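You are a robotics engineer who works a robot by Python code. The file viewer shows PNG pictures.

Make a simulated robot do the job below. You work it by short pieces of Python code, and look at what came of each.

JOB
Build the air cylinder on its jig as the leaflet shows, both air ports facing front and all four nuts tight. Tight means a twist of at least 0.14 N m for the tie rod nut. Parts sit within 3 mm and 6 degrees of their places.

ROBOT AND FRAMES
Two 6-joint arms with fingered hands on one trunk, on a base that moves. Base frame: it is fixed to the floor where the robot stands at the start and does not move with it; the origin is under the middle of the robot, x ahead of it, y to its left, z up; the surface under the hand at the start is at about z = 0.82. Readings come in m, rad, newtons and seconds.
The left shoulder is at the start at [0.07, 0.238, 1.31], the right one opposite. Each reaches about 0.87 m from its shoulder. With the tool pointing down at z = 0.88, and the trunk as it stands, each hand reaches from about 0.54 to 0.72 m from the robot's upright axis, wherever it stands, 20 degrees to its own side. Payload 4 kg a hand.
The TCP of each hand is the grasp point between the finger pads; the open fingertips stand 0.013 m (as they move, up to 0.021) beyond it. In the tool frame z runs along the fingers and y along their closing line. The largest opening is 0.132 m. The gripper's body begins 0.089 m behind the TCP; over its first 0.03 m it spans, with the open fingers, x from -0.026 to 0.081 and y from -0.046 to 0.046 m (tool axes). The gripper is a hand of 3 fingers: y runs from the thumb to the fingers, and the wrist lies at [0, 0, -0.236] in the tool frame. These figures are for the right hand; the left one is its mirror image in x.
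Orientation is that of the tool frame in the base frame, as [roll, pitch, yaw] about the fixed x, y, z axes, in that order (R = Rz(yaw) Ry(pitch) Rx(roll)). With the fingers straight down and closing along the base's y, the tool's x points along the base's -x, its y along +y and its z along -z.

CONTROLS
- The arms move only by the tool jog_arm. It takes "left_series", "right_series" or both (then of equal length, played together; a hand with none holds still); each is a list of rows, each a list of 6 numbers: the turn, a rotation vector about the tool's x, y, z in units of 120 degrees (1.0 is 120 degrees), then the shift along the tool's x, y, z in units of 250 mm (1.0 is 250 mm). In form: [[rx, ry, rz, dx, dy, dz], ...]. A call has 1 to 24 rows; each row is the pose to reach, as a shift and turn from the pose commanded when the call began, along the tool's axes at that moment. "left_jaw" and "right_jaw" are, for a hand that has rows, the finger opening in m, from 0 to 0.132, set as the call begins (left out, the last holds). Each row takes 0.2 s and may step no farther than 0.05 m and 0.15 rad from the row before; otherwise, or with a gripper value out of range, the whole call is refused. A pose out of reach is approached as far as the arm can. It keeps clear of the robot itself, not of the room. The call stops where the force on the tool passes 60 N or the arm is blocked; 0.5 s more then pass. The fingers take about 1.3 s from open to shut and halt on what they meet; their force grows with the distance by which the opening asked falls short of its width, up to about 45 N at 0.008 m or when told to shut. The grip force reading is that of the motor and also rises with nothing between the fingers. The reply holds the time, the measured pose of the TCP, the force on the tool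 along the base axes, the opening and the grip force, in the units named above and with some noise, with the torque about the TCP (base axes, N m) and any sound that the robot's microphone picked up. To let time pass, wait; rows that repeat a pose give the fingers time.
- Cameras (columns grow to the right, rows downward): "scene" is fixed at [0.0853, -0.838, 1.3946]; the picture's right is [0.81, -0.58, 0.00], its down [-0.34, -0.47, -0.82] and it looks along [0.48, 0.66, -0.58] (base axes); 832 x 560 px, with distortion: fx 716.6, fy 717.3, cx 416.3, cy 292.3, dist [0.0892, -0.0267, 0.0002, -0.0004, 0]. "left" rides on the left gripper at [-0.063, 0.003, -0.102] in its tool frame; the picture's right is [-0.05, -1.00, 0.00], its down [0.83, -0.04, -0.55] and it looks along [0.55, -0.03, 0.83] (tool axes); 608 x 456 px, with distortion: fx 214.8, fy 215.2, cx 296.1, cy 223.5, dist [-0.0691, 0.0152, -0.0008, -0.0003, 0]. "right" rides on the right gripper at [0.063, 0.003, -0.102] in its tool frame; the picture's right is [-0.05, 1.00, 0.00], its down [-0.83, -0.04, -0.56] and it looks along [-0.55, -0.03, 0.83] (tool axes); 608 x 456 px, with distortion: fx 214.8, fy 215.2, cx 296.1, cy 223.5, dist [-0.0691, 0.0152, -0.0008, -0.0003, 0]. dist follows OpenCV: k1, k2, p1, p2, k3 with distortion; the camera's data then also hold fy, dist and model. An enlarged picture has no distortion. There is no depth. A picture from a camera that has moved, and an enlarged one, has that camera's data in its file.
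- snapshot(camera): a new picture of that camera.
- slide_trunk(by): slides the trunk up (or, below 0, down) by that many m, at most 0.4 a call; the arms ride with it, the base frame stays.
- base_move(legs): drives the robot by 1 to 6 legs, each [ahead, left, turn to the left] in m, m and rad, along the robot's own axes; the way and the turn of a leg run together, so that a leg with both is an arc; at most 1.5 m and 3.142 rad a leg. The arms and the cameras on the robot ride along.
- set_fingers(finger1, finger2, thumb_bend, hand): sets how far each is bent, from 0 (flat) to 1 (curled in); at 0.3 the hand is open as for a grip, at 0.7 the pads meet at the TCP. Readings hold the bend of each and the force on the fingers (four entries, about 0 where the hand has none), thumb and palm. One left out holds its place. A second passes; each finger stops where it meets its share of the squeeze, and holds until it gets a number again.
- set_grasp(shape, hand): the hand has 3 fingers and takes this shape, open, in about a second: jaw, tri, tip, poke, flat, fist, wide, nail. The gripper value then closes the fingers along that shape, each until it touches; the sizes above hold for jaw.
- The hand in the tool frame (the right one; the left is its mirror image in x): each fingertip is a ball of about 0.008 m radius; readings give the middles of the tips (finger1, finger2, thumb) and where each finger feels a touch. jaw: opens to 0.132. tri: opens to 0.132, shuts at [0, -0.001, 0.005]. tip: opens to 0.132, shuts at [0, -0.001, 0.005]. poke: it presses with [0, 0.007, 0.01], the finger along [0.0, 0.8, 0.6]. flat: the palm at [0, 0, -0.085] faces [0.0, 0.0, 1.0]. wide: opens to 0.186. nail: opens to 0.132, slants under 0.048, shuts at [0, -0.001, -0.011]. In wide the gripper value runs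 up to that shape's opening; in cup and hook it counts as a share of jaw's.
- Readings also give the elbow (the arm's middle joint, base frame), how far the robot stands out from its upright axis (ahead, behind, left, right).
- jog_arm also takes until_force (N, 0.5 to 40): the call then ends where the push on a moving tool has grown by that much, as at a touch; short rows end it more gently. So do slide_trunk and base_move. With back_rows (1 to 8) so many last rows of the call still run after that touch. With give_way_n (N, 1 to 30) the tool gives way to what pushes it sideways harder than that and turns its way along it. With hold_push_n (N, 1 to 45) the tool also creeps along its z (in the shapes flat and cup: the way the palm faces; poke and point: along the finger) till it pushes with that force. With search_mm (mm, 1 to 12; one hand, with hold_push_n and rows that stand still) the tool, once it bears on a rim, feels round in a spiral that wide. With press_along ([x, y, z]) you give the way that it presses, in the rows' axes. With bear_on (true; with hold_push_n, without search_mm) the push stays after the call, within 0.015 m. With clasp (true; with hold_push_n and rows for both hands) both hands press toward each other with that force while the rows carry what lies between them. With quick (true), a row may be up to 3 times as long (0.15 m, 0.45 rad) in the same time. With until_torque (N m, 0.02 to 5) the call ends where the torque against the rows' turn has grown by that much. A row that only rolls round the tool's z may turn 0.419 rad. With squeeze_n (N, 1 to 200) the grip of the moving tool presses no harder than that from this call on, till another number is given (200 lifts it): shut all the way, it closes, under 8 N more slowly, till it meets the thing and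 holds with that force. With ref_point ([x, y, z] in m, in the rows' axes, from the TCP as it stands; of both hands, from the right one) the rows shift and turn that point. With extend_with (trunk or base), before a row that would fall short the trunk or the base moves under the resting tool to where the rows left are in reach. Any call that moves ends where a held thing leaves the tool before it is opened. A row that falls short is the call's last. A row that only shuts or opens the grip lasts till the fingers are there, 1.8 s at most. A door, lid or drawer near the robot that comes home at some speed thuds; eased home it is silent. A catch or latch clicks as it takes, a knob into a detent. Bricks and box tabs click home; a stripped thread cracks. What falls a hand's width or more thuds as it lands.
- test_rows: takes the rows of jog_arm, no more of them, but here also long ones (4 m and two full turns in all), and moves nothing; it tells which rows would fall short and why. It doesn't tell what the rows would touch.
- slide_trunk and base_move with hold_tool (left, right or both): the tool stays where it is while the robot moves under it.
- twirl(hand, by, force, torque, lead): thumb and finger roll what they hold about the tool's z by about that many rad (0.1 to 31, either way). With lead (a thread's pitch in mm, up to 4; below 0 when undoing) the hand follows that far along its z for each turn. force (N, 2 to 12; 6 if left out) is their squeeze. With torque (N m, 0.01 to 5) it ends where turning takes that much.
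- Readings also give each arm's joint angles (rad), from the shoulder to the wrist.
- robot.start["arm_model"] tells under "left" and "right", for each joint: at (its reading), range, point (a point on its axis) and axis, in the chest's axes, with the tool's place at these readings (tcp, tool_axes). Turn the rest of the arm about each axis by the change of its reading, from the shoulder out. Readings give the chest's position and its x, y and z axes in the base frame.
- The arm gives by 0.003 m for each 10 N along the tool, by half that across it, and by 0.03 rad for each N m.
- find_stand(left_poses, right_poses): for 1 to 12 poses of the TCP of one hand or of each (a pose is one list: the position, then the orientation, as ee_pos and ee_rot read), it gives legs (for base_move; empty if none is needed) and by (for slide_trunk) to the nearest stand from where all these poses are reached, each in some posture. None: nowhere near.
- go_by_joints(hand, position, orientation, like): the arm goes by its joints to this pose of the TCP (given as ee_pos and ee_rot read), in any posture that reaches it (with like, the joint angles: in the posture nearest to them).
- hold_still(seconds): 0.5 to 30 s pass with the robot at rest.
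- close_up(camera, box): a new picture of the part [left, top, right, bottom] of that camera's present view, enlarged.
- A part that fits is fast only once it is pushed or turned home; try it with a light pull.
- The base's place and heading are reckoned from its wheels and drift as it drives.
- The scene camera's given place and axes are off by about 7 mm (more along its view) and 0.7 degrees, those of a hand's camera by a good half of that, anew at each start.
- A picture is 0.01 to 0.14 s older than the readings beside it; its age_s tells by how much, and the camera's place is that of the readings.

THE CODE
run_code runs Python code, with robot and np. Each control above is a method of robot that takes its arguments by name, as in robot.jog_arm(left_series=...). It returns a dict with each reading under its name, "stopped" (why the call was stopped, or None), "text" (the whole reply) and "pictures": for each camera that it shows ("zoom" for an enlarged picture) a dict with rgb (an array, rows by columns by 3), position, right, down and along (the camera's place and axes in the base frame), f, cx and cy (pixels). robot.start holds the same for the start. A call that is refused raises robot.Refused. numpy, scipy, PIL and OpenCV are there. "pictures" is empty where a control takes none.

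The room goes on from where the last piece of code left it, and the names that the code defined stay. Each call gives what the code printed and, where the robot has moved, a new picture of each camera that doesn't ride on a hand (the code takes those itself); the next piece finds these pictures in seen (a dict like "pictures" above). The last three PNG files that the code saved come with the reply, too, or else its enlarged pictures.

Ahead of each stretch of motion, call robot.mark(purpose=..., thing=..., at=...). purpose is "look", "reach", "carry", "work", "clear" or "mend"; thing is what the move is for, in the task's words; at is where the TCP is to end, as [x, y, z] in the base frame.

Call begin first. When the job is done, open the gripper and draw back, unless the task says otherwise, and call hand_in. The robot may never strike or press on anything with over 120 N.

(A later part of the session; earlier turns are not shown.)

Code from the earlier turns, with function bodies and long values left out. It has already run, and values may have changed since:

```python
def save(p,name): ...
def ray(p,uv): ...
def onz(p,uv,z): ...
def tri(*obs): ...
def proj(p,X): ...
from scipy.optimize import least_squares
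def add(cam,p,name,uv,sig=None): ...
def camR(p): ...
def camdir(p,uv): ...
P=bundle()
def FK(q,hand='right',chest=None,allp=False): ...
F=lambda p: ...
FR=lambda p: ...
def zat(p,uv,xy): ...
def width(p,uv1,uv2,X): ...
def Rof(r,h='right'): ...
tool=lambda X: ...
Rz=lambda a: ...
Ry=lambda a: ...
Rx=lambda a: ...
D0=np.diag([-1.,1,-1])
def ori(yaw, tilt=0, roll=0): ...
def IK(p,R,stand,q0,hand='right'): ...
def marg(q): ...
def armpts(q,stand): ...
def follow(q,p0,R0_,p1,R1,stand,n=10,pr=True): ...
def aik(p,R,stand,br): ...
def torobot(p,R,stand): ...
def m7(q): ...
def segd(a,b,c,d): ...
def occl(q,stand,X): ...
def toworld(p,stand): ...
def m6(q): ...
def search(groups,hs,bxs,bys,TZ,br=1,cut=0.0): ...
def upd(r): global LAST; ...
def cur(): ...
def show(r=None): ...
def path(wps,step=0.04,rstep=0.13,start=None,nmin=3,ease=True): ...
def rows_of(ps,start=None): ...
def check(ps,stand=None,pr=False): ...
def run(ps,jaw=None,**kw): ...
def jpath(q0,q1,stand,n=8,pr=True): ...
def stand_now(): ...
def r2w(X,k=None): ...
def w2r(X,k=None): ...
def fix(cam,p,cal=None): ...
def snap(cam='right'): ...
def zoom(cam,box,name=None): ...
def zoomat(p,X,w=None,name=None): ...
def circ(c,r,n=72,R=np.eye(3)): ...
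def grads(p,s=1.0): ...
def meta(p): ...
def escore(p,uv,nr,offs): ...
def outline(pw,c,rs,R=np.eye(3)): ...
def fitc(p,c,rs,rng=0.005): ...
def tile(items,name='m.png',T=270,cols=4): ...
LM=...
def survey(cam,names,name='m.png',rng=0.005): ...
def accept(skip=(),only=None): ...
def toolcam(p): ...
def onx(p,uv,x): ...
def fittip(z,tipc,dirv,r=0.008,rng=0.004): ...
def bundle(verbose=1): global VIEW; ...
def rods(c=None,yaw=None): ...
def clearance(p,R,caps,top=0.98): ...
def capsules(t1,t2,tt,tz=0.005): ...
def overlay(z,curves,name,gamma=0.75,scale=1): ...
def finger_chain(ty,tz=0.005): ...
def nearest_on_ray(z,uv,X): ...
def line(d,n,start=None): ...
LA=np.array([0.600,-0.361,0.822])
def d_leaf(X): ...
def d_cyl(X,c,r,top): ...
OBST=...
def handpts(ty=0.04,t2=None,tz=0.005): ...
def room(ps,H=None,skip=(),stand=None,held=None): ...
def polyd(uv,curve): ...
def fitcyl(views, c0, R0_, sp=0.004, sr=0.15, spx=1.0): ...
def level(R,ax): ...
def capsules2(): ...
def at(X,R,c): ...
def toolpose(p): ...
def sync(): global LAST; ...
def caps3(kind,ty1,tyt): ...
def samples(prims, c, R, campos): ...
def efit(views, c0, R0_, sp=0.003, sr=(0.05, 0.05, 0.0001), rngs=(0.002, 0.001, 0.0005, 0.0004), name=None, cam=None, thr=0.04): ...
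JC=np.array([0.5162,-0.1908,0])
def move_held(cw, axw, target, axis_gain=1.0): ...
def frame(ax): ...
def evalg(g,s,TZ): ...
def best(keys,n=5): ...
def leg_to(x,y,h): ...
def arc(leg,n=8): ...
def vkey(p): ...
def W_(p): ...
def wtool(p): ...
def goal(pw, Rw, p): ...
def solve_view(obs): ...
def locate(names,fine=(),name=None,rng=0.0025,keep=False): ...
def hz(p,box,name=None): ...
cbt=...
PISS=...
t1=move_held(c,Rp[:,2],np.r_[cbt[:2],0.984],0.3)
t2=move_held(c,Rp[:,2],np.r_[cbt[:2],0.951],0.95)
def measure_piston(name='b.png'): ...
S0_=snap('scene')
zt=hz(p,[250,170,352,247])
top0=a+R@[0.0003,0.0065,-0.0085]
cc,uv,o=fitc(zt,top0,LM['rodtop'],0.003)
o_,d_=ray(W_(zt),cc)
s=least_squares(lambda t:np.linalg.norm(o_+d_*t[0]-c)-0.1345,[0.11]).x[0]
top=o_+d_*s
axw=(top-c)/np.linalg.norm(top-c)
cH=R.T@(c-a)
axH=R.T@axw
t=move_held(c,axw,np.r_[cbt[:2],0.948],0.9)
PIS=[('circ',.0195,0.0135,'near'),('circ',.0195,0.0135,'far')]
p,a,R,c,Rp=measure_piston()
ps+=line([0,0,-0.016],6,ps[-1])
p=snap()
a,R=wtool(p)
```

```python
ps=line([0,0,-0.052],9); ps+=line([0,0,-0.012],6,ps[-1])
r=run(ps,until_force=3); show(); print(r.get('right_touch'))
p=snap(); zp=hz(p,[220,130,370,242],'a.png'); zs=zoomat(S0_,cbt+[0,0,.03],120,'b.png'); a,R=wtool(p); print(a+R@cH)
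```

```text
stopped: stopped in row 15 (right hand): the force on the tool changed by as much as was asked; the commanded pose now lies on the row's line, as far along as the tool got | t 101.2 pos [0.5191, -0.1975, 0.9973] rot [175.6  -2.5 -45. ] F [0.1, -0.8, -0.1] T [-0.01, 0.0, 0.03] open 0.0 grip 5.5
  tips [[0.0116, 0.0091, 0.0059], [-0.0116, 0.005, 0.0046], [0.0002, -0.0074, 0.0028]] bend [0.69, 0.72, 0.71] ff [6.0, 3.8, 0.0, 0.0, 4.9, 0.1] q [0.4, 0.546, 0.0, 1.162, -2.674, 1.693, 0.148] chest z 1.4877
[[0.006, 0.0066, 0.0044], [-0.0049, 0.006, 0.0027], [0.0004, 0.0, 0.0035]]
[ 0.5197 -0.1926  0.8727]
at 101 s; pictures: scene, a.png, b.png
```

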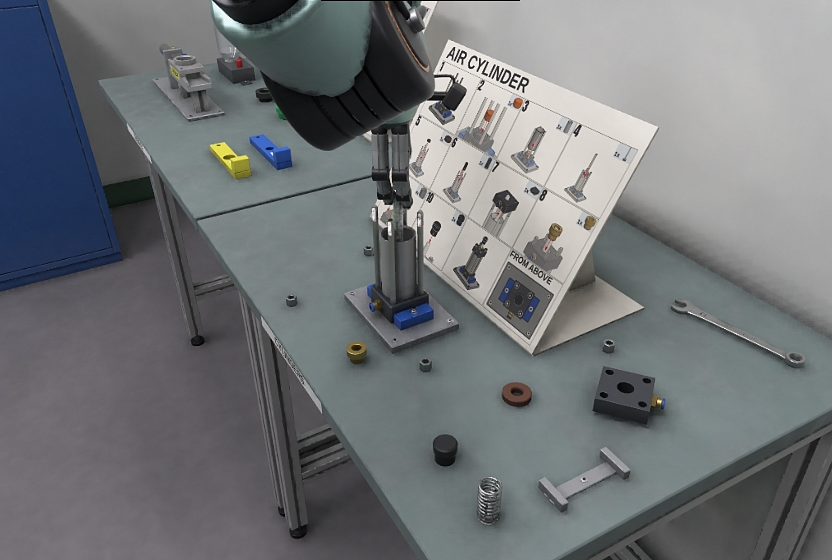

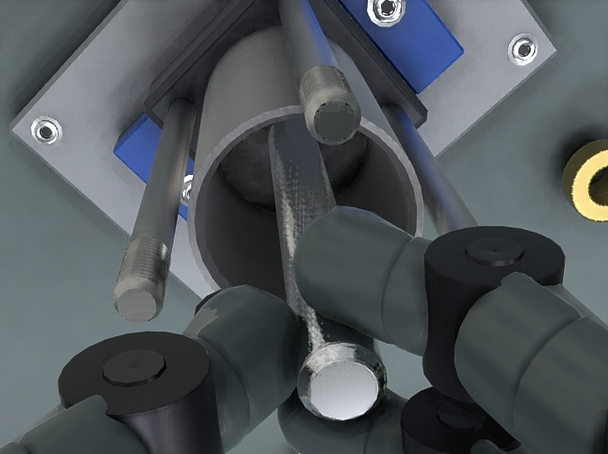

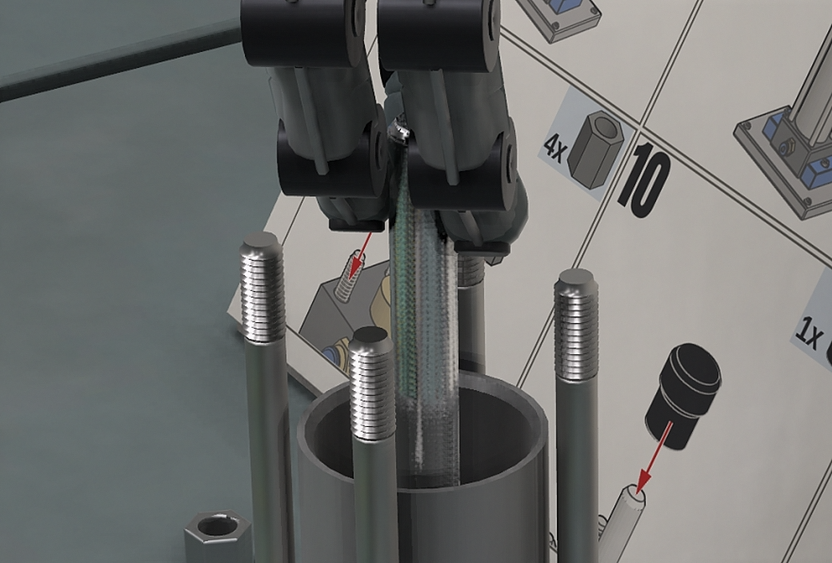

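```python
robot.mark(purpose="clear",thing="piston with rod",at=[0.518,-0.2,1.03])
pc,Rc=cur(); r=run([(pc,Rc)]*2+line([0,0,0.028],3),jaw=0.05); show()
OBST['prod']=(JC,.007,1.008)
CR=np.array([0,0.0015,0.005]); X=w2r(P['ring']); RR=ori(125)
robot.mark(purpose="reach",thing="brown ring",at=[float(X[0]),float(X[1]),0.832])
ps=path([at([.518,-.27,1.01],ori(132),CR),at([.526,-.37,.92],RR,CR),at([X[0],X[1],0.852],RR,CR)],step=0.035); print(len(ps),check(ps),room(ps,handpts(0.034)),check([at([X[0],X[1],0.827],RR,CR)]))
```

```text
stopped: None | t 103.2 pos [0.517, -0.1999, 1.0243] rot [175.7  -2.5 -45.1] F [0.0, -0.2, 0.2] T [-0.02, 0.03, -0.02] open 0.049 grip 0.0
  tips [[0.012, 0.0337, 0.0048], [-0.0126, 0.0327, 0.0061], [0.0004, -0.0335, 0.0039]] bend [0.55, 0.55, 0.55] ff [0.0, 0.1, 0.0, 0.0, 0.0, 0.0] q [0.393, 0.578, 0.0, 1.244, -2.639, 1.765, 0.178] chest z 1.4877
11 [0.27, 0.34, 0.45, 0.53, 0.61, 0.66, 0.66, 0.66, 0.65, 0.64, 0.63] {'jig': (0.024, 1), 'prod': (0.016, 0), 'leaf': (0.038, 10), 'table': (0.023, 10), 'head': (0.059, 10)} [0.59]
at 103 s; pictures: scene
```

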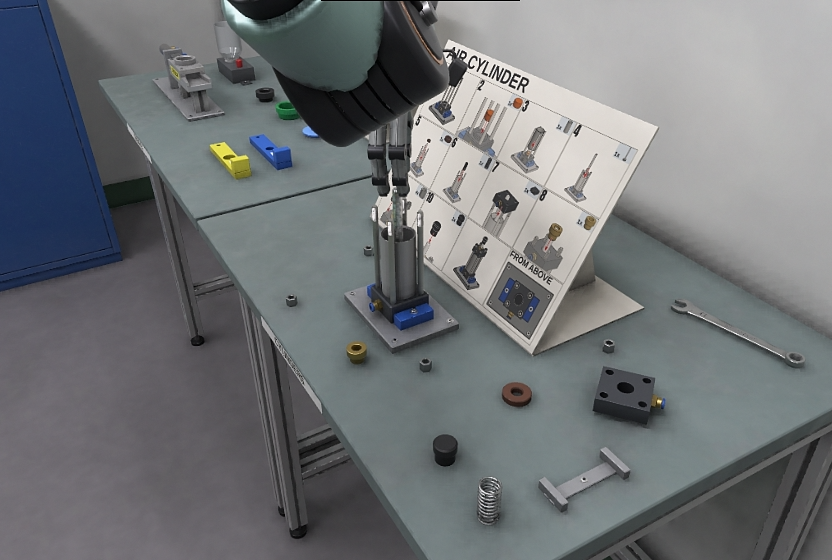

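```python
def twoview(p,X0,rs,rng=0.003,name='a.png',w=None):
    zh=zoomat(p,X0,w); zh['position']=p['position']; zs=zoomat(S0_,X0)
    c1,uv1,o1=fitc(zh,X0,rs,rng); c2,uv2,o2=fitc(zs,X0,rs,rng); tile([(zh,c1,uv1,'hand'),(zs,c2,uv2,'scene')],name,T=300,cols=2)
    return tri((W_(zh),c1),(W_(zs),c2))
p=locate(['screw_fr','screw_br','bush','nutD','screw_blue'],['BR','BL']); X,e=twoview(p,np.r_[JC[:2],1.007],LM['rodtop']); print(X,e); PROD=X
r=run(ps); show()
p=locate(['ring','nutD','screw_br','screw_fr'],name='b.png'); a,R=wtool(p); print(a+R@CR-P['ring']); save(p,'c.png')
```

```text
view [-0.2 -0.4 -0.1  1.5 -0.1  0.9] {'screw_fr': 0.6, 'screw_br': 0.7, 'bush': 0.6, 'nutD': 0.2, 'screw_blue': 1.0, 'BR': 1.3, 'BL': 0.7}
[ 0.517  -0.1901  1.0067] [5.5012732029296935e-05, 5.501273202951416e-05]
stopped: None | t 105.8 pos [0.5291, -0.4122, 0.8552] rot [-179.9    0.3  -54.9] F [0.0, -1.1, -0.4] T [0.04, -0.02, -0.03] open 0.049 grip 0.1
  tips [[0.012, 0.0337, 0.0048], [-0.0126, 0.0327, 0.0061], [0.0004, -0.0335, 0.0039]] bend [0.55, 0.55, 0.55] ff [0.0, 0.0, 0.1, 0.0, 0.0, 0.1] q [-0.176, 0.787, 0.0, 1.087, -2.22, 1.068, 0.143] chest z 1.4882
view [ 0.3 -0.3  0.4 -0.3  0.7  0.8] {'ring': 1.1, 'nutD': 0.3, 'screw_br': 0.4, 'screw_fr': 0.7}
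[0.001  0.0012 0.0203]
at 106 s; pictures: scene, a.png, b.png, c.png
```

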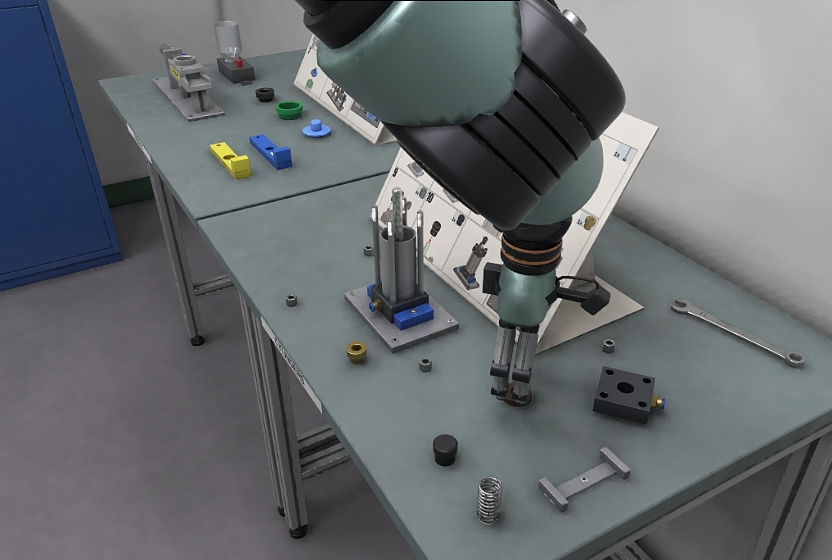

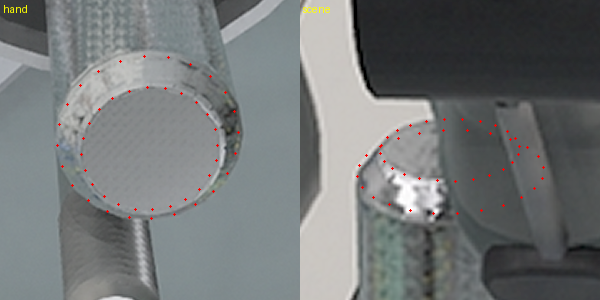

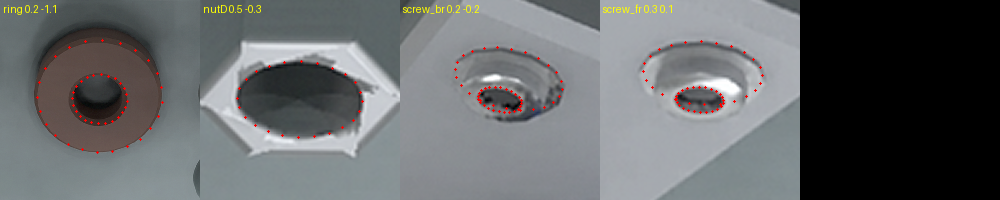

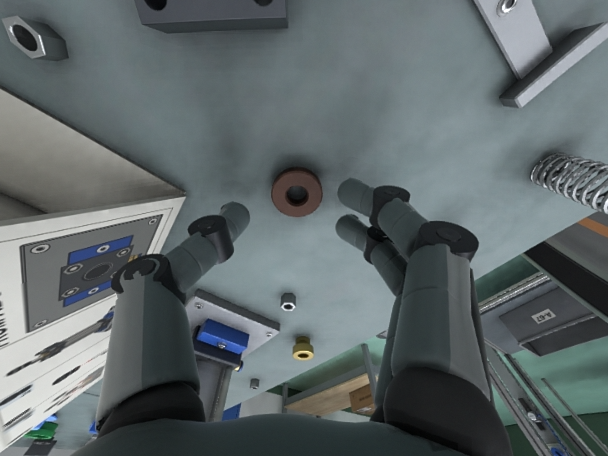

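```python
t=goal(*at(np.r_[P['ring'][:2],0.833],ori(125.5),CR),p); ps=path([t],step=0.008,ease=False); ps+=line([0,0,-0.009],5,ps[-1])
r=run(ps,until_force=2.5); show(); pc,Rc=cur(); print(r2w(pc+Rc@CR),r.get('right_touch'))
r=run([(pc,Rc)]*4,jaw=0.0,squeeze_n=8); show(); print(r.get('right_touch'))
zp=zoom('right',[220,150,370,262],'a.png'); zs=zoomat(S0_,P['ring'],120,'b.png')
```

```text
stopped: stopped in row 8 (right hand): the force on the tool changed by as much as was asked; the commanded pose now lies on the row's line, as far along as the tool got | t 107.8 pos [0.529, -0.4137, 0.8349] rot [179.9  -0.2 -54.9] F [-0.8, 0.1, 1.2] T [0.01, 0.04, -0.04] open 0.0491 grip 0.1
  tips [[0.012, 0.0337, 0.0048], [-0.0118, 0.0325, 0.005], [0.0004, -0.0335, 0.0039]] bend [0.55, 0.55, 0.55] ff [0.4, 0.7, 0.0, 0.0, 0.0, 0.0] q [-0.112, 0.733, 0.0, 0.979, -2.267, 1.042, 0.086] chest z 1.4882
[ 0.5337 -0.4036  0.8299] [[0.0096, 0.0331, 0.0151], [-0.0125, 0.0344, 0.0143], None]
stopped: None | t 109.5 pos [0.5293, -0.4136, 0.8349] rot [-180.    -0.2  -54.9] F [0.5, 0.4, 1.5] T [-0.02, -0.02, -0.01] open 0.0261 grip 8.3
  tips [[0.0123, 0.0228, 0.0042], [-0.0119, 0.023, 0.0043], [0.0002, -0.0203, 0.004]] bend [0.61, 0.61, 0.63] ff [4.2, 3.4, 0.0, 0.1, 7.2, 0.0] q [-0.112, 0.733, 0.0, 0.981, -2.267, 1.04, 0.087] chest z 1.4882
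[[0.0095, 0.0169, 0.0073], [-0.0087, 0.0164, 0.0073], [-0.0001, -0.0144, 0.0067]]
at 110 s; pictures: scene, a.png, b.png
```

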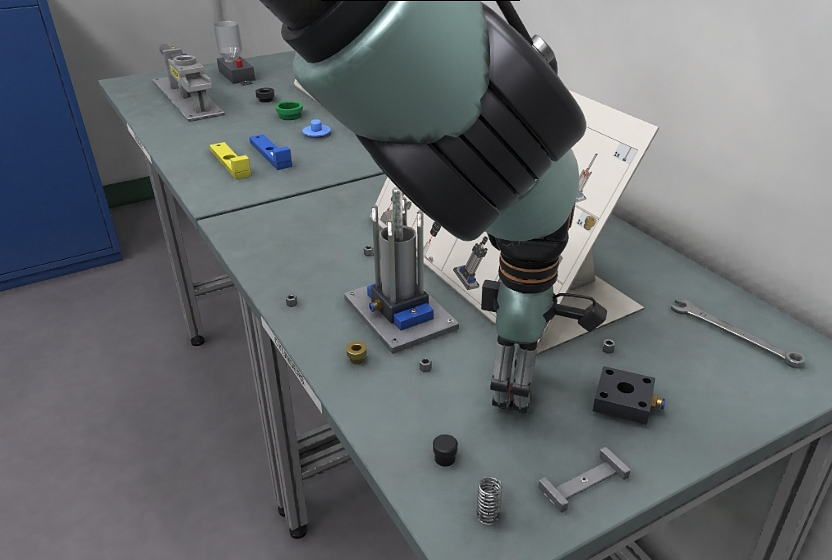

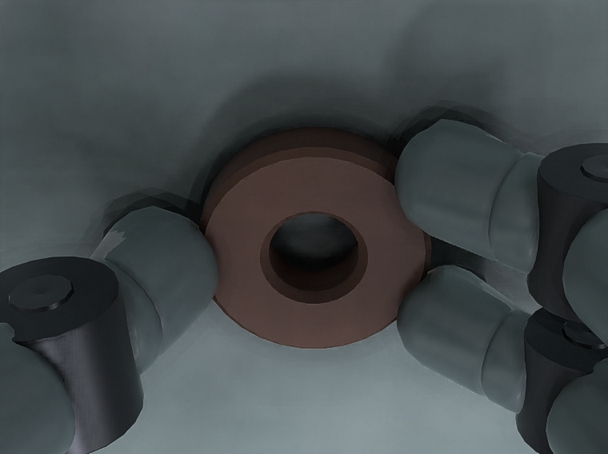

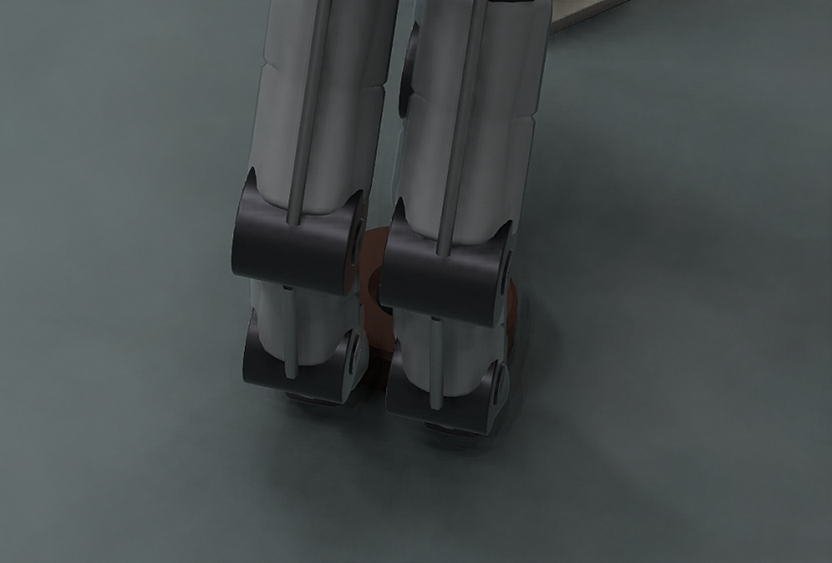

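```python
ps=line([0,0,-0.0035],3); r=run(ps+[ps[-1]]*2); show(); print(r.get('right_touch'),r.get('right_mean force'))
zp=zoom('right',[220,150,370,262],'a.png')
```

```text
stopped: None | t 110.7 pos [0.5287, -0.4138, 0.8347] rot [-180.    -0.3  -54.9] F [-1.2, -0.4, 5.8] T [-0.07, 0.0, 0.03] open 0.026 grip 8.0
  tips [[0.0123, 0.0228, 0.0042], [-0.0119, 0.023, 0.0043], [0.0002, -0.0203, 0.004]] bend [0.61, 0.61, 0.63] ff [7.2, 4.0, 0.0, 0.0, 8.9, 0.0] q [-0.108, 0.731, 0.0, 0.974, -2.269, 1.04, 0.084] chest z 1.489
[[0.0099, 0.0194, 0.0091], [-0.0084, 0.0165, 0.0066], [0.0005, -0.0155, 0.0065]] [-0.29, -0.31, 6.15]
at 111 s; pictures: scene, a.png
```

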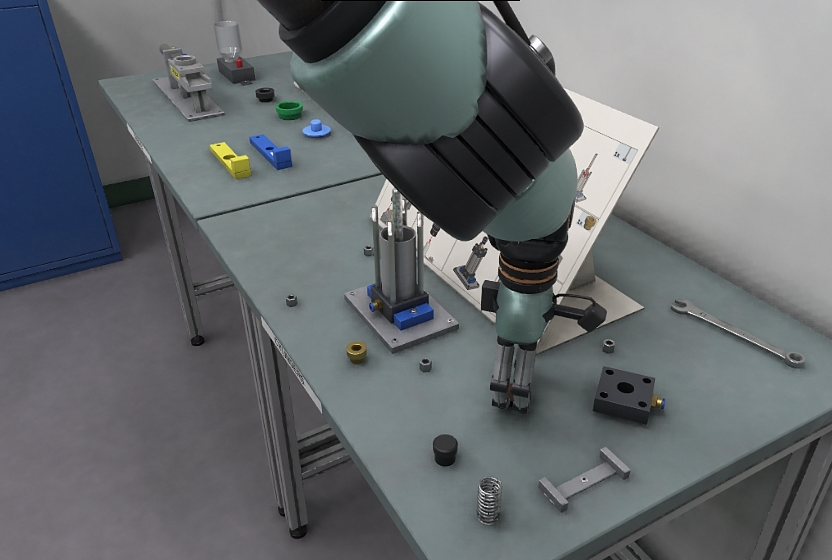

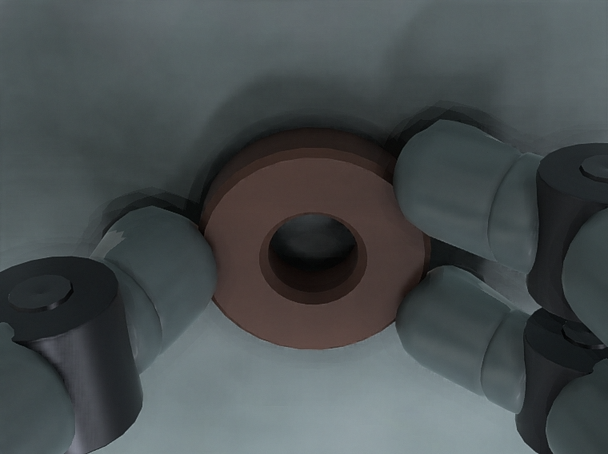

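```python
robot.mark(purpose="carry",thing="brown ring",at=[0.512,-0.2,0.998])
RING=[('circ',.016,0,'near'),('circ',.016,0,'far'),('circ',.0079,0,'all')]
zp['cam']='right'
c0,R0h=efit([(zp,RING)],np.array([0,0.002,0.0052]),D0.copy(),sp=0.002,sr=(.03,.03,1e-4),cam=toolcam,name='a.png'); print(c0,R0h[:,2])
r=run(line([0,0,0.011],3)); show(); print(r.get('right_touch'))
z1=zoom('right',[220,150,370,262]); c1,R1h=efit([(z1,RING)],c0,R0h,sp=0.002,sr=(.03,.03,1e-4),cam=toolcam); print(c1,R1h[:,2])
r=upd(robot.hold_still(seconds=1.0)); show()
z2=zoom('right',[220,150,370,262]); c2,R2h=efit([(z2,RING)],c1,R1h,sp=0.002,sr=(.03,.03,1e-4),cam=toolcam,name='b.png'); print(c2,R2h[:,2])
```

```text
efit n 71 inl 0.93 d mm [-1.06  0.51  0.89] rot deg [-0.16 -1.65 -0.  ]
[-0.0011  0.0025  0.0061] [ 0.0289  0.0028 -0.9996]
stopped: None | t 111.7 pos [0.5306, -0.4139, 0.8419] rot [-180.    -0.2  -54.9] F [-0.2, -0.1, -0.5] T [-0.03, -0.02, 0.02] open 0.0226 grip 7.9
  tips [[0.012, 0.0192, 0.0048], [-0.0118, 0.019, 0.004], [-0.0002, -0.0153, 0.0032]] bend [0.64, 0.64, 0.65] ff [2.4, 2.1, 0.0, 0.0, 4.9, 0.0] q [-0.14, 0.754, 0.0, 1.026, -2.253, 1.052, 0.113] chest z 1.4881
[[0.0093, 0.012, 0.0068], [-0.0094, 0.013, 0.0061], [0.0018, -0.0163, 0.013]]
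efit n 33 inl 0.73 d mm [-0.27 -1.12  2.11] rot deg [-0.17  0.38  0.  ]
[-0.0013  0.0014  0.0082] [ 0.0223  0.0057 -0.9997]
stopped: None | t 112.7 pos [0.5306, -0.4135, 0.8423] rot [-180.    -0.2  -54.9] F [0.3, -0.3, -0.6] T [-0.03, -0.02, 0.01] open 0.0226 grip 8.0
  tips [[0.012, 0.0192, 0.0048], [-0.0118, 0.019, 0.004], [0.0001, -0.0149, 0.0026]] bend [0.64, 0.64, 0.65] ff [2.3, 2.1, 0.0, 0.0, 4.9, 0.0] q [-0.14, 0.754, 0.0, 1.028, -2.253, 1.052, 0.115] chest z 1.4881
efit n 40 inl 0.65 d mm [-0.09 -1.35  0.21] rot deg [ 7.68 -0.11 -0.  ]
[-0.0014  0.      0.0084] [ 0.024  -0.128  -0.9915]
at 113 s; pictures: scene, a.png, b.png
```

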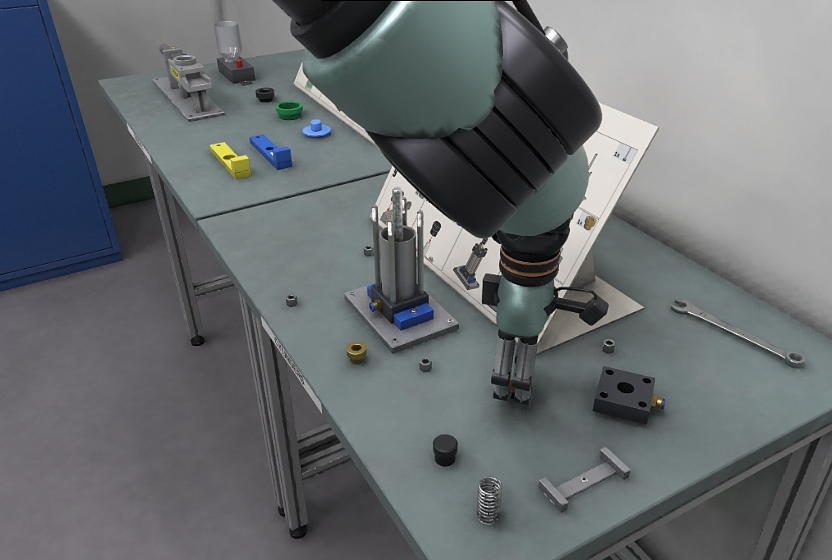

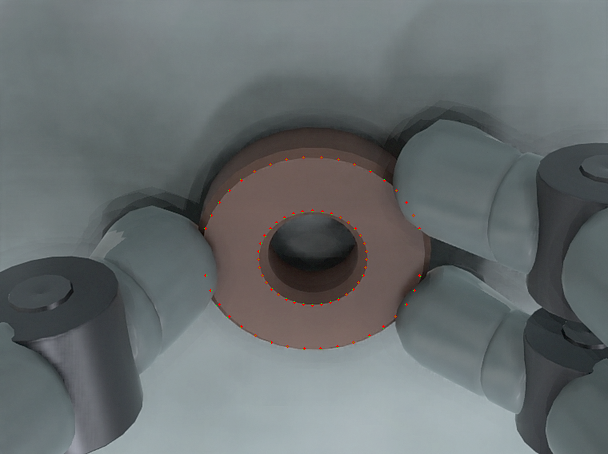

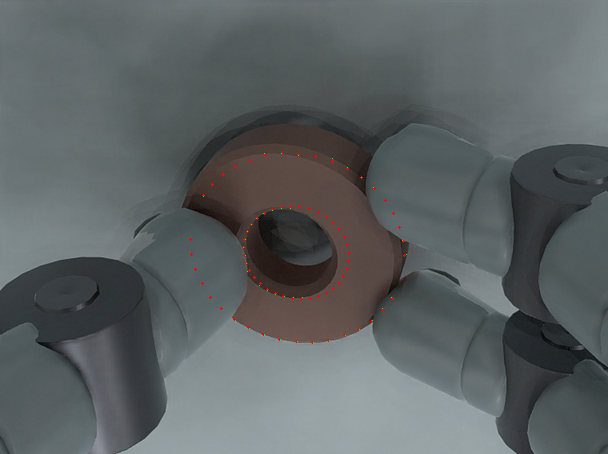

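```python
robot.mark(purpose="mend",thing="brown ring",at=[0.529,-0.414,0.82])
r=upd(robot.set_grasp(shape='nail',hand='right')); show()
pc,Rc=cur(); r=run([(pc,Rc)],jaw=0.044); show()
p=locate(['nutD','screw_br','screw_fr']); zp=hz(p,[220,150,370,262],'a.png'); zs=zoomat(S0_,P['ring'],120,'b.png')
c,Rr=efit([(zp,RING)],P['ring'].copy(),np.eye(3),sp=(0.005,0.005,0.0003),sr=1e-4,rngs=(0.005,0.003,0.001,0.0005),name='c.png'); print(c); a,R=wtool(p); print(R.T@(c-a))
```

```text
stopped: None | t 113.6 pos [0.5304, -0.4137, 0.8423] rot [-180.    -0.2  -54.9] F [-0.9, 0.0, 0.6] T [0.02, -0.02, -0.02] open 0.1243 grip 0.1
  tips [[0.0122, 0.071, 0.0057], [-0.0126, 0.0706, 0.0059], [0.0011, -0.0705, 0.0057]] bend [0.32, 0.32, 0.33] ff [0.1, 0.0, 0.1, 0.0, 1.0, 0.1] q [-0.141, 0.754, 0.0, 1.028, -2.253, 1.054, 0.115] chest z 1.4881
stopped: None | t 116.2 pos [0.5285, -0.4149, 0.8428] rot [-180.    -0.2  -54.9] F [-0.4, -0.5, -0.2] T [0.01, -0.02, -0.03] open 0.0415 grip 0.1
  tips [[0.0127, 0.0272, -0.0117], [-0.0117, 0.0279, -0.0113], [0.0004, -0.031, -0.0109]] bend [0.62, 0.62, 0.44] ff [0.1, 0.0, 0.0, 0.0, 0.0, 0.0] q [-0.138, 0.752, 0.0, 1.026, -2.255, 1.052, 0.113] chest z 1.4881
view [-0.   0.5 -0.3  1.2  0.2  0. ] {'nutD': 0.4, 'screw_br': 0.1, 'screw_fr': 0.6}
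efit n 70 inl 0.71 d mm [ 3.35  2.14 -0.06] rot deg [ 0.  0. -0.]
[ 0.5364 -0.4017  0.8292]
[-0.0002 -0.0017  0.0125]
at 116 s; pictures: scene, a.png, b.png, c.png
```

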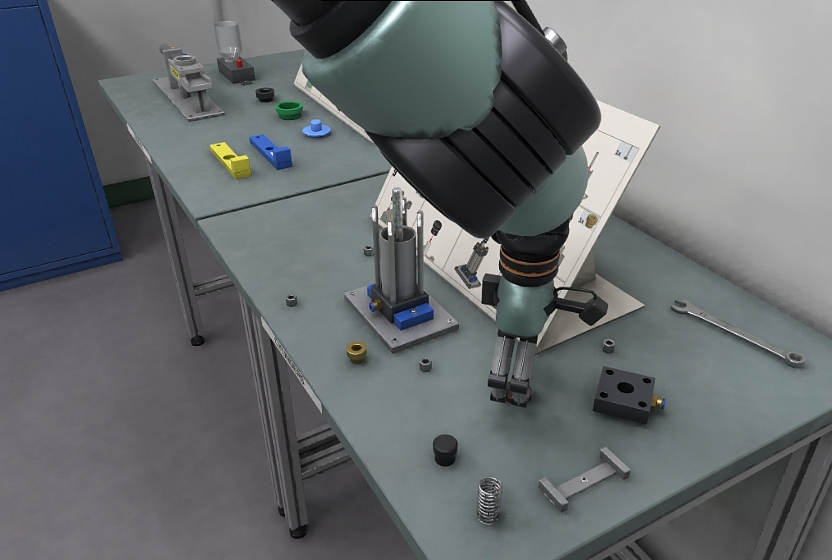

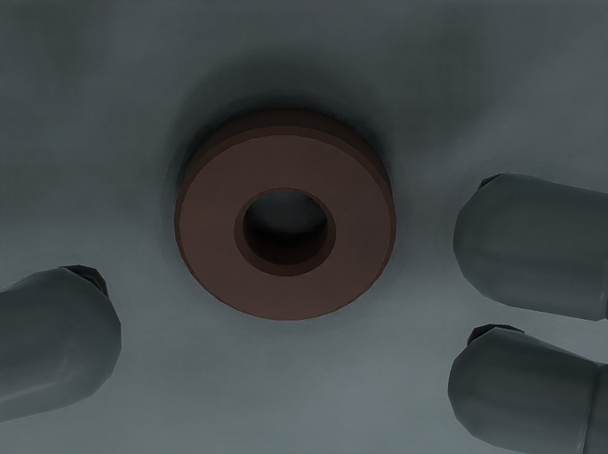

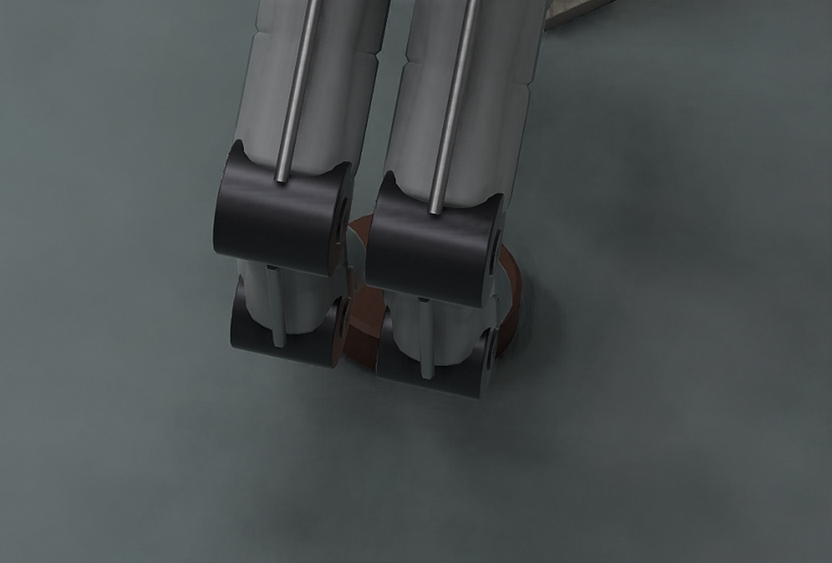

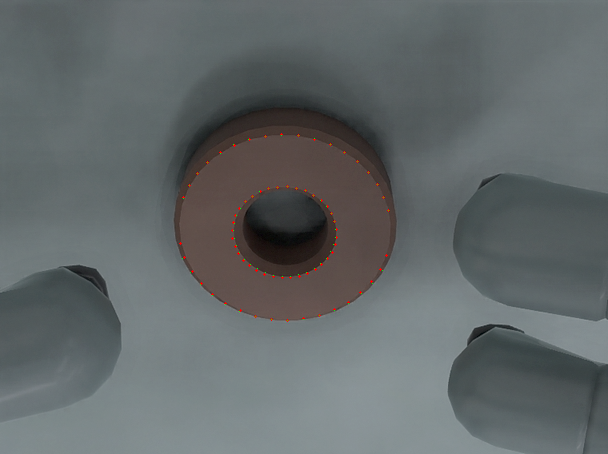

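```python
P['ring']=c.copy(); CN=np.array([0,0.0005,-0.011])
t=goal(*at(np.r_[c[:2],0.834],ori(125.5),CN),p); ps=path([t],step=0.008,ease=False); ps+=line([0,0,-0.009],5,ps[-1])
r=run(ps,until_force=3); show(); pc,Rc=cur(); print(r2w(pc+Rc@CN),r.get('right_touch'))
r=run([(pc,Rc)]*6,jaw=0.0,squeeze_n=6,hold_push_n=3); show(); print(r.get('right_touch'))
zp=zoom('right',[220,160,370,272],'a.png')
```

```text
stopped: stopped in row 8 (right hand): the force on the tool changed by as much as was asked; the commanded pose now lies on the row's line, as far along as the tool got | t 118.6 pos [0.5313, -0.4138, 0.8172] rot [179.9  -0.1 -55. ] F [-0.4, 0.1, 0.2] T [0.0, 0.0, -0.02] open 0.0432 grip 0.1
  tips [[0.0114, 0.0301, -0.0108], [-0.012, 0.0297, -0.0111], [0.0005, -0.0318, -0.0124]] bend [0.61, 0.61, 0.43] ff [0.1, 0.1, 0.0, 0.0, 0.0, 0.1] q [-0.037, 0.691, 0.0, 0.857, -2.293, 1.009, 0.017] chest z 1.4881
[ 0.5368 -0.4031  0.8282] None
stopped: None | t 121.3 pos [0.5318, -0.4129, 0.8167] rot [179.9  -0.2 -55. ] F [0.3, -0.2, 3.9] T [0.0, 0.02, 0.0] open 0.0267 grip 6.0
  tips [[0.0122, 0.0203, -0.0115], [-0.0112, 0.0199, -0.0112], [0.0008, -0.0226, -0.013]] bend [0.69, 0.68, 0.49] ff [3.5, 3.7, 0.0, 0.0, 6.2, 0.1] q [-0.031, 0.688, 0.0, 0.848, -2.293, 1.005, 0.012] chest z 1.4876
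[[0.0091, 0.0143, -0.0099], [-0.0102, 0.0147, -0.0083], [-0.0001, -0.0168, -0.011]]
at 121 s; pictures: scene, a.png
```

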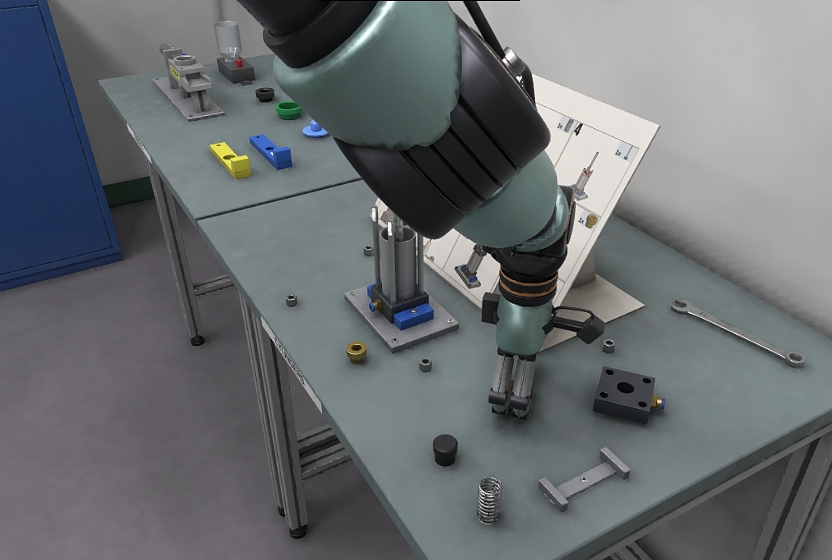

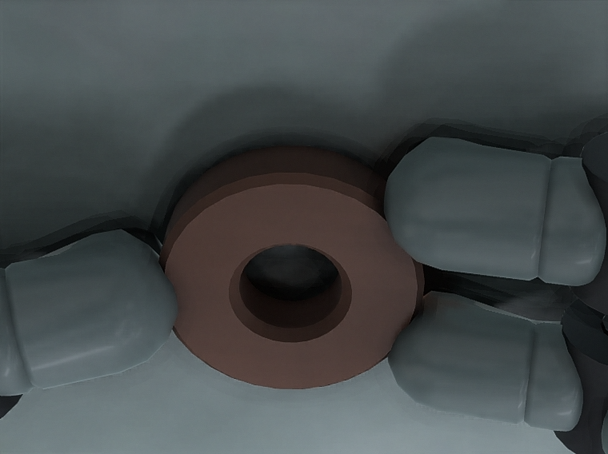

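```python
robot.mark(purpose="carry",thing="brown ring",at=[0.512,-0.2,0.982])
RING=[('circ',.0157,0,'near'),('circ',.0157,0,'far'),('circ',.0079,0,'all')]
c0,R0h=efit([(zp,RING)],np.array([0,0.0,-0.012]),D0.copy(),sp=0.002,sr=(.03,.03,1e-4),cam=toolcam); print(c0,R0h[:,2])
r=run(line([0,0,0.009],3)); show(); print(r.get('right_touch'))
z1=zoom('right',[220,160,370,272]); c1,R1h=efit([(z1,RING)],c0,R0h,sp=0.002,sr=(.03,.03,1e-4),cam=toolcam,name='b.png'); print(c1,R1h[:,2])
```

```text
efit n 66 inl 0.71 d mm [-0.85 -0.41 -0.19] rot deg [-0.11 -2.47  0.  ]
[-0.0009 -0.0004 -0.0122] [ 0.0431  0.002  -0.9991]
stopped: None | t 122.4 pos [0.5319, -0.414, 0.8249] rot [179.9  -0.2 -55. ] F [0.5, -0.6, 0.1] T [0.01, -0.01, 0.0] open 0.0266 grip 5.6
  tips [[0.0122, 0.0203, -0.0115], [-0.0112, 0.0199, -0.0112], [-0.0004, -0.0238, -0.0119]] bend [0.68, 0.68, 0.5] ff [2.7, 2.3, 0.0, 0.0, 4.9, 0.0] q [-0.07, 0.71, 0.0, 0.909, -2.281, 1.025, 0.047] chest z 1.4867
[[0.0096, 0.0147, -0.0115], [-0.0093, 0.0139, -0.0107], [-0.0005, -0.0169, -0.011]]
efit n 65 inl 0.72 d mm [-0.01 -0.01  0.56] rot deg [ 0.42 -0.1  -0.  ]
[-0.0009 -0.0004 -0.0116] [ 0.0448 -0.0053 -0.999 ]
at 122 s; pictures: scene, b.png
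```

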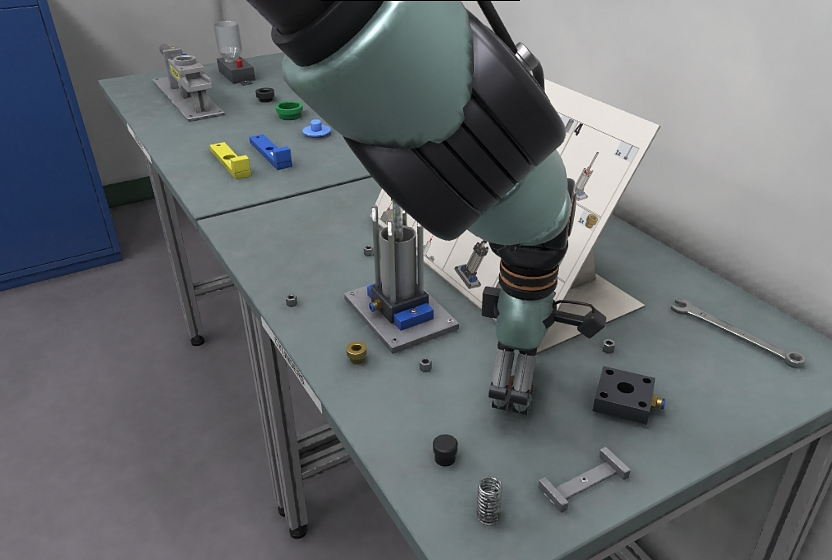

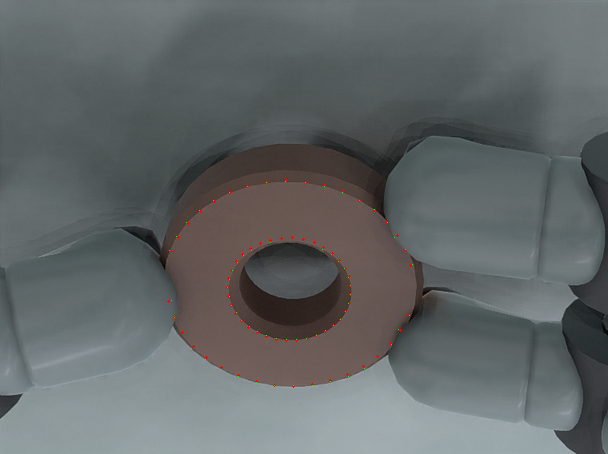

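```python
LA=LA+[0.003,0.002,0]
cR=np.array([-0.0006,-0.0004,-0.0017]); Xr=w2r(PROD); RR=ori(135)
ps=path([at([.528,-.395,.87],ori(127),cR),at([.518,-.31,.985],ori(131),cR),at([.513,-.24,1.018],RR,cR),at([Xr[0],Xr[1],1.014],RR,cR)],step=0.035); print(len(ps),check(ps),room(ps,handpts(0.022,tz=-0.011)))
r=run(ps); show()
p=locate(['screw_fr','screw_br','bush','nutD','screw_blue'],['BR']); a,R=wtool(p); zp=hz(p,[220,140,370,252],'a.png'); zs=zoomat(S0_,PROD,120,'c.png')
c1,R1h=efit([(zp,RING)],c1,D0.copy(),sp=0.002,sr=(.02,.02,1e-4),cam=toolcam,name='b.png'); print(c1,a+R@(c1+[0,0,.01])-PROD)
```

```text
11 [0.58, 0.6, 0.62, 0.63, 0.64, 0.6, 0.52, 0.42, 0.36, 0.33, 0.29] {'leaf': (0.034, 0), 'table': (0.006, 0), 'head': (0.058, 0), 'jig': (0.017, 10), 'prod': (0.008, 10)}
stopped: None | t 125.0 pos [0.5133, -0.2005, 1.0125] rot [179.7   0.2 -45.1] F [0.4, 0.3, -0.6] T [0.01, 0.0, 0.02] open 0.026 grip 5.9
  tips [[0.0122, 0.0203, -0.0115], [-0.0112, 0.0199, -0.0112], [-0.0004, -0.0238, -0.0119]] bend [0.69, 0.68, 0.5] ff [2.7, 2.1, 0.0, 0.1, 4.5, 0.1] q [0.297, 0.616, 0.0, 1.323, -2.55, 1.662, 0.218] chest z 1.489
view [ 0.2 -0.1 -0.7  0.6  0.1  0.2] {'screw_fr': 0.5, 'screw_br': 0.9, 'bush': 0.2, 'nutD': 0.1, 'screw_blue': 0.7, 'BR': 1.9}
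efit n 61 inl 0.67 d mm [ 0.63 -0.1  -0.51] rot deg [ 1.02 -0.78  0.  ]
[-0.0002 -0.0005 -0.0121] [-0.0005  0.0005  0.0077]
at 125 s; pictures: scene, a.png, c.png, b.png
```

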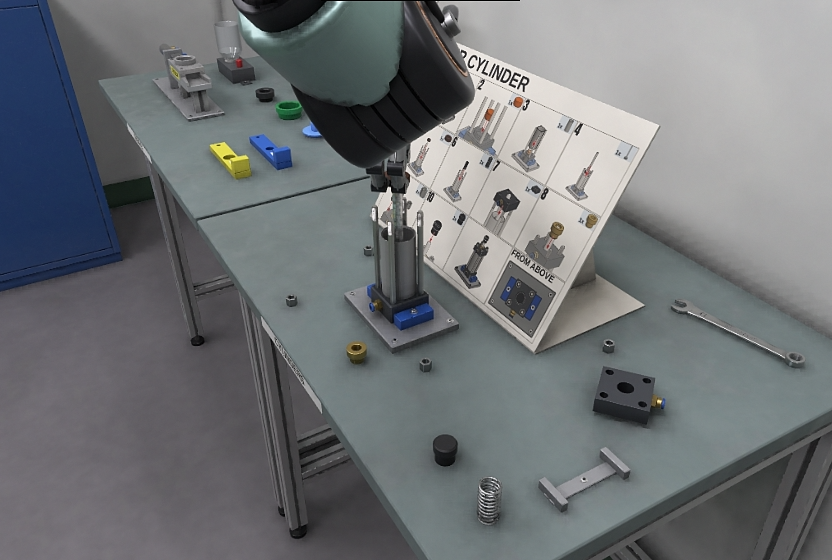

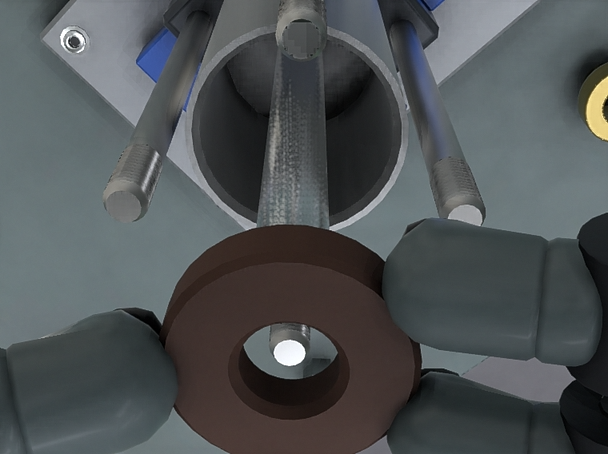

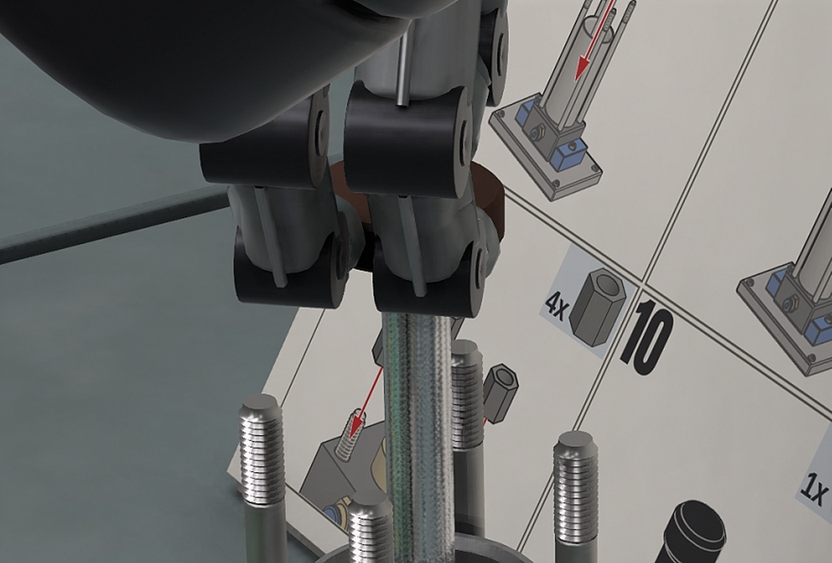

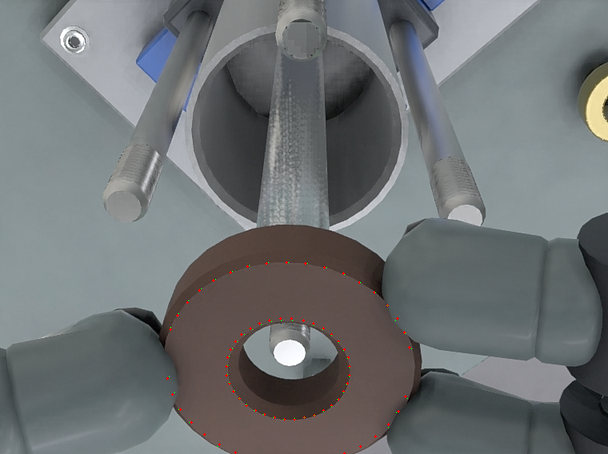

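```python
ps=line([0.0002,-0.0005,-0.004],2); ps+=line([0,0,-0.0265],8,ps[-1])
r=run(ps,until_force=2.5); show(); print(r.get('right_touch'))
p=snap(); a,R=wtool(p); zp=hz(p,[220,160,370,272],'a.png'); print(a+R@cR)
```

```text
stopped: None | t 127.3 pos [0.5135, -0.2014, 0.9819] rot [179.7   0.2 -45.1] F [0.3, 0.6, 0.1] T [0.03, 0.0, -0.04] open 0.026 grip 5.2
  tips [[0.0122, 0.0203, -0.0115], [-0.0119, 0.0204, -0.0123], [-0.0004, -0.0238, -0.0119]] bend [0.69, 0.69, 0.49] ff [2.3, 3.0, 0.0, 0.1, 4.7, 0.1] q [0.302, 0.578, 0.0, 1.236, -2.59, 1.588, 0.182] chest z 1.489
[[0.0089, 0.0147, -0.0106], [-0.008, 0.0136, -0.0089], [-0.0004, -0.0167, -0.0106]]
[ 0.5182 -0.1886  0.9837]
at 127 s; pictures: scene, a.png
```

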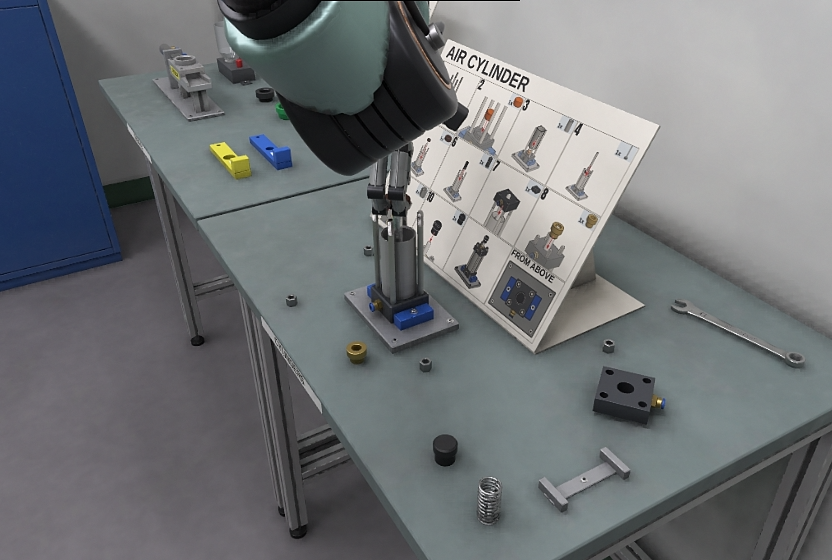

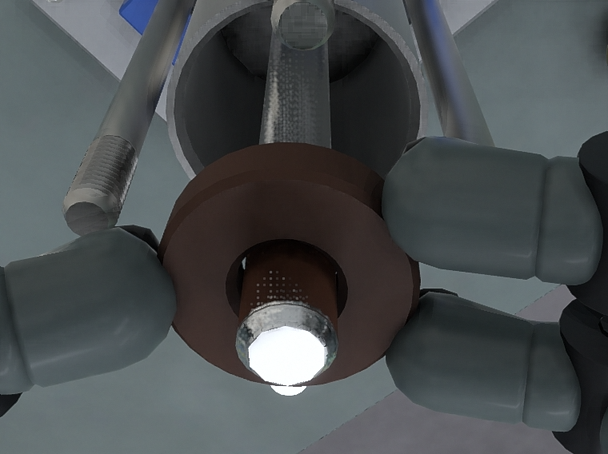

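```python
robot.mark(purpose="clear",thing="brown ring",at=[0.513,-0.2,1.012])
pc,Rc=cur(); r=run([(pc,Rc)]*3+line([0,0,0.03],3),jaw=0.038); show(); print([k for k in r if 'sound' in k], [l for l in r['text'].split('\n') if 'sound' in l or 'heard' in l])
p=snap(); zp=hz(p,[235,110,365,210],'a.png')
```

```text
stopped: None | t 129.7 pos [0.514, -0.2003, 1.0126] rot [180.    0.1 -45.2] F [0.1, 0.9, -0.5] T [-0.01, -0.02, 0.01] open 0.0363 grip 0.0
  tips [[0.0115, 0.0271, -0.0113], [-0.0125, 0.0265, -0.0112], [0.0003, -0.0293, -0.0109]] bend [0.63, 0.63, 0.45] ff [0.0, 0.0, 0.0, 0.0, 0.1, 0.0] q [0.297, 0.618, 0.0, 1.323, -2.55, 1.66, 0.22] chest z 1.489
[] ['heard: thud']
at 130 s; pictures: scene, a.png
```

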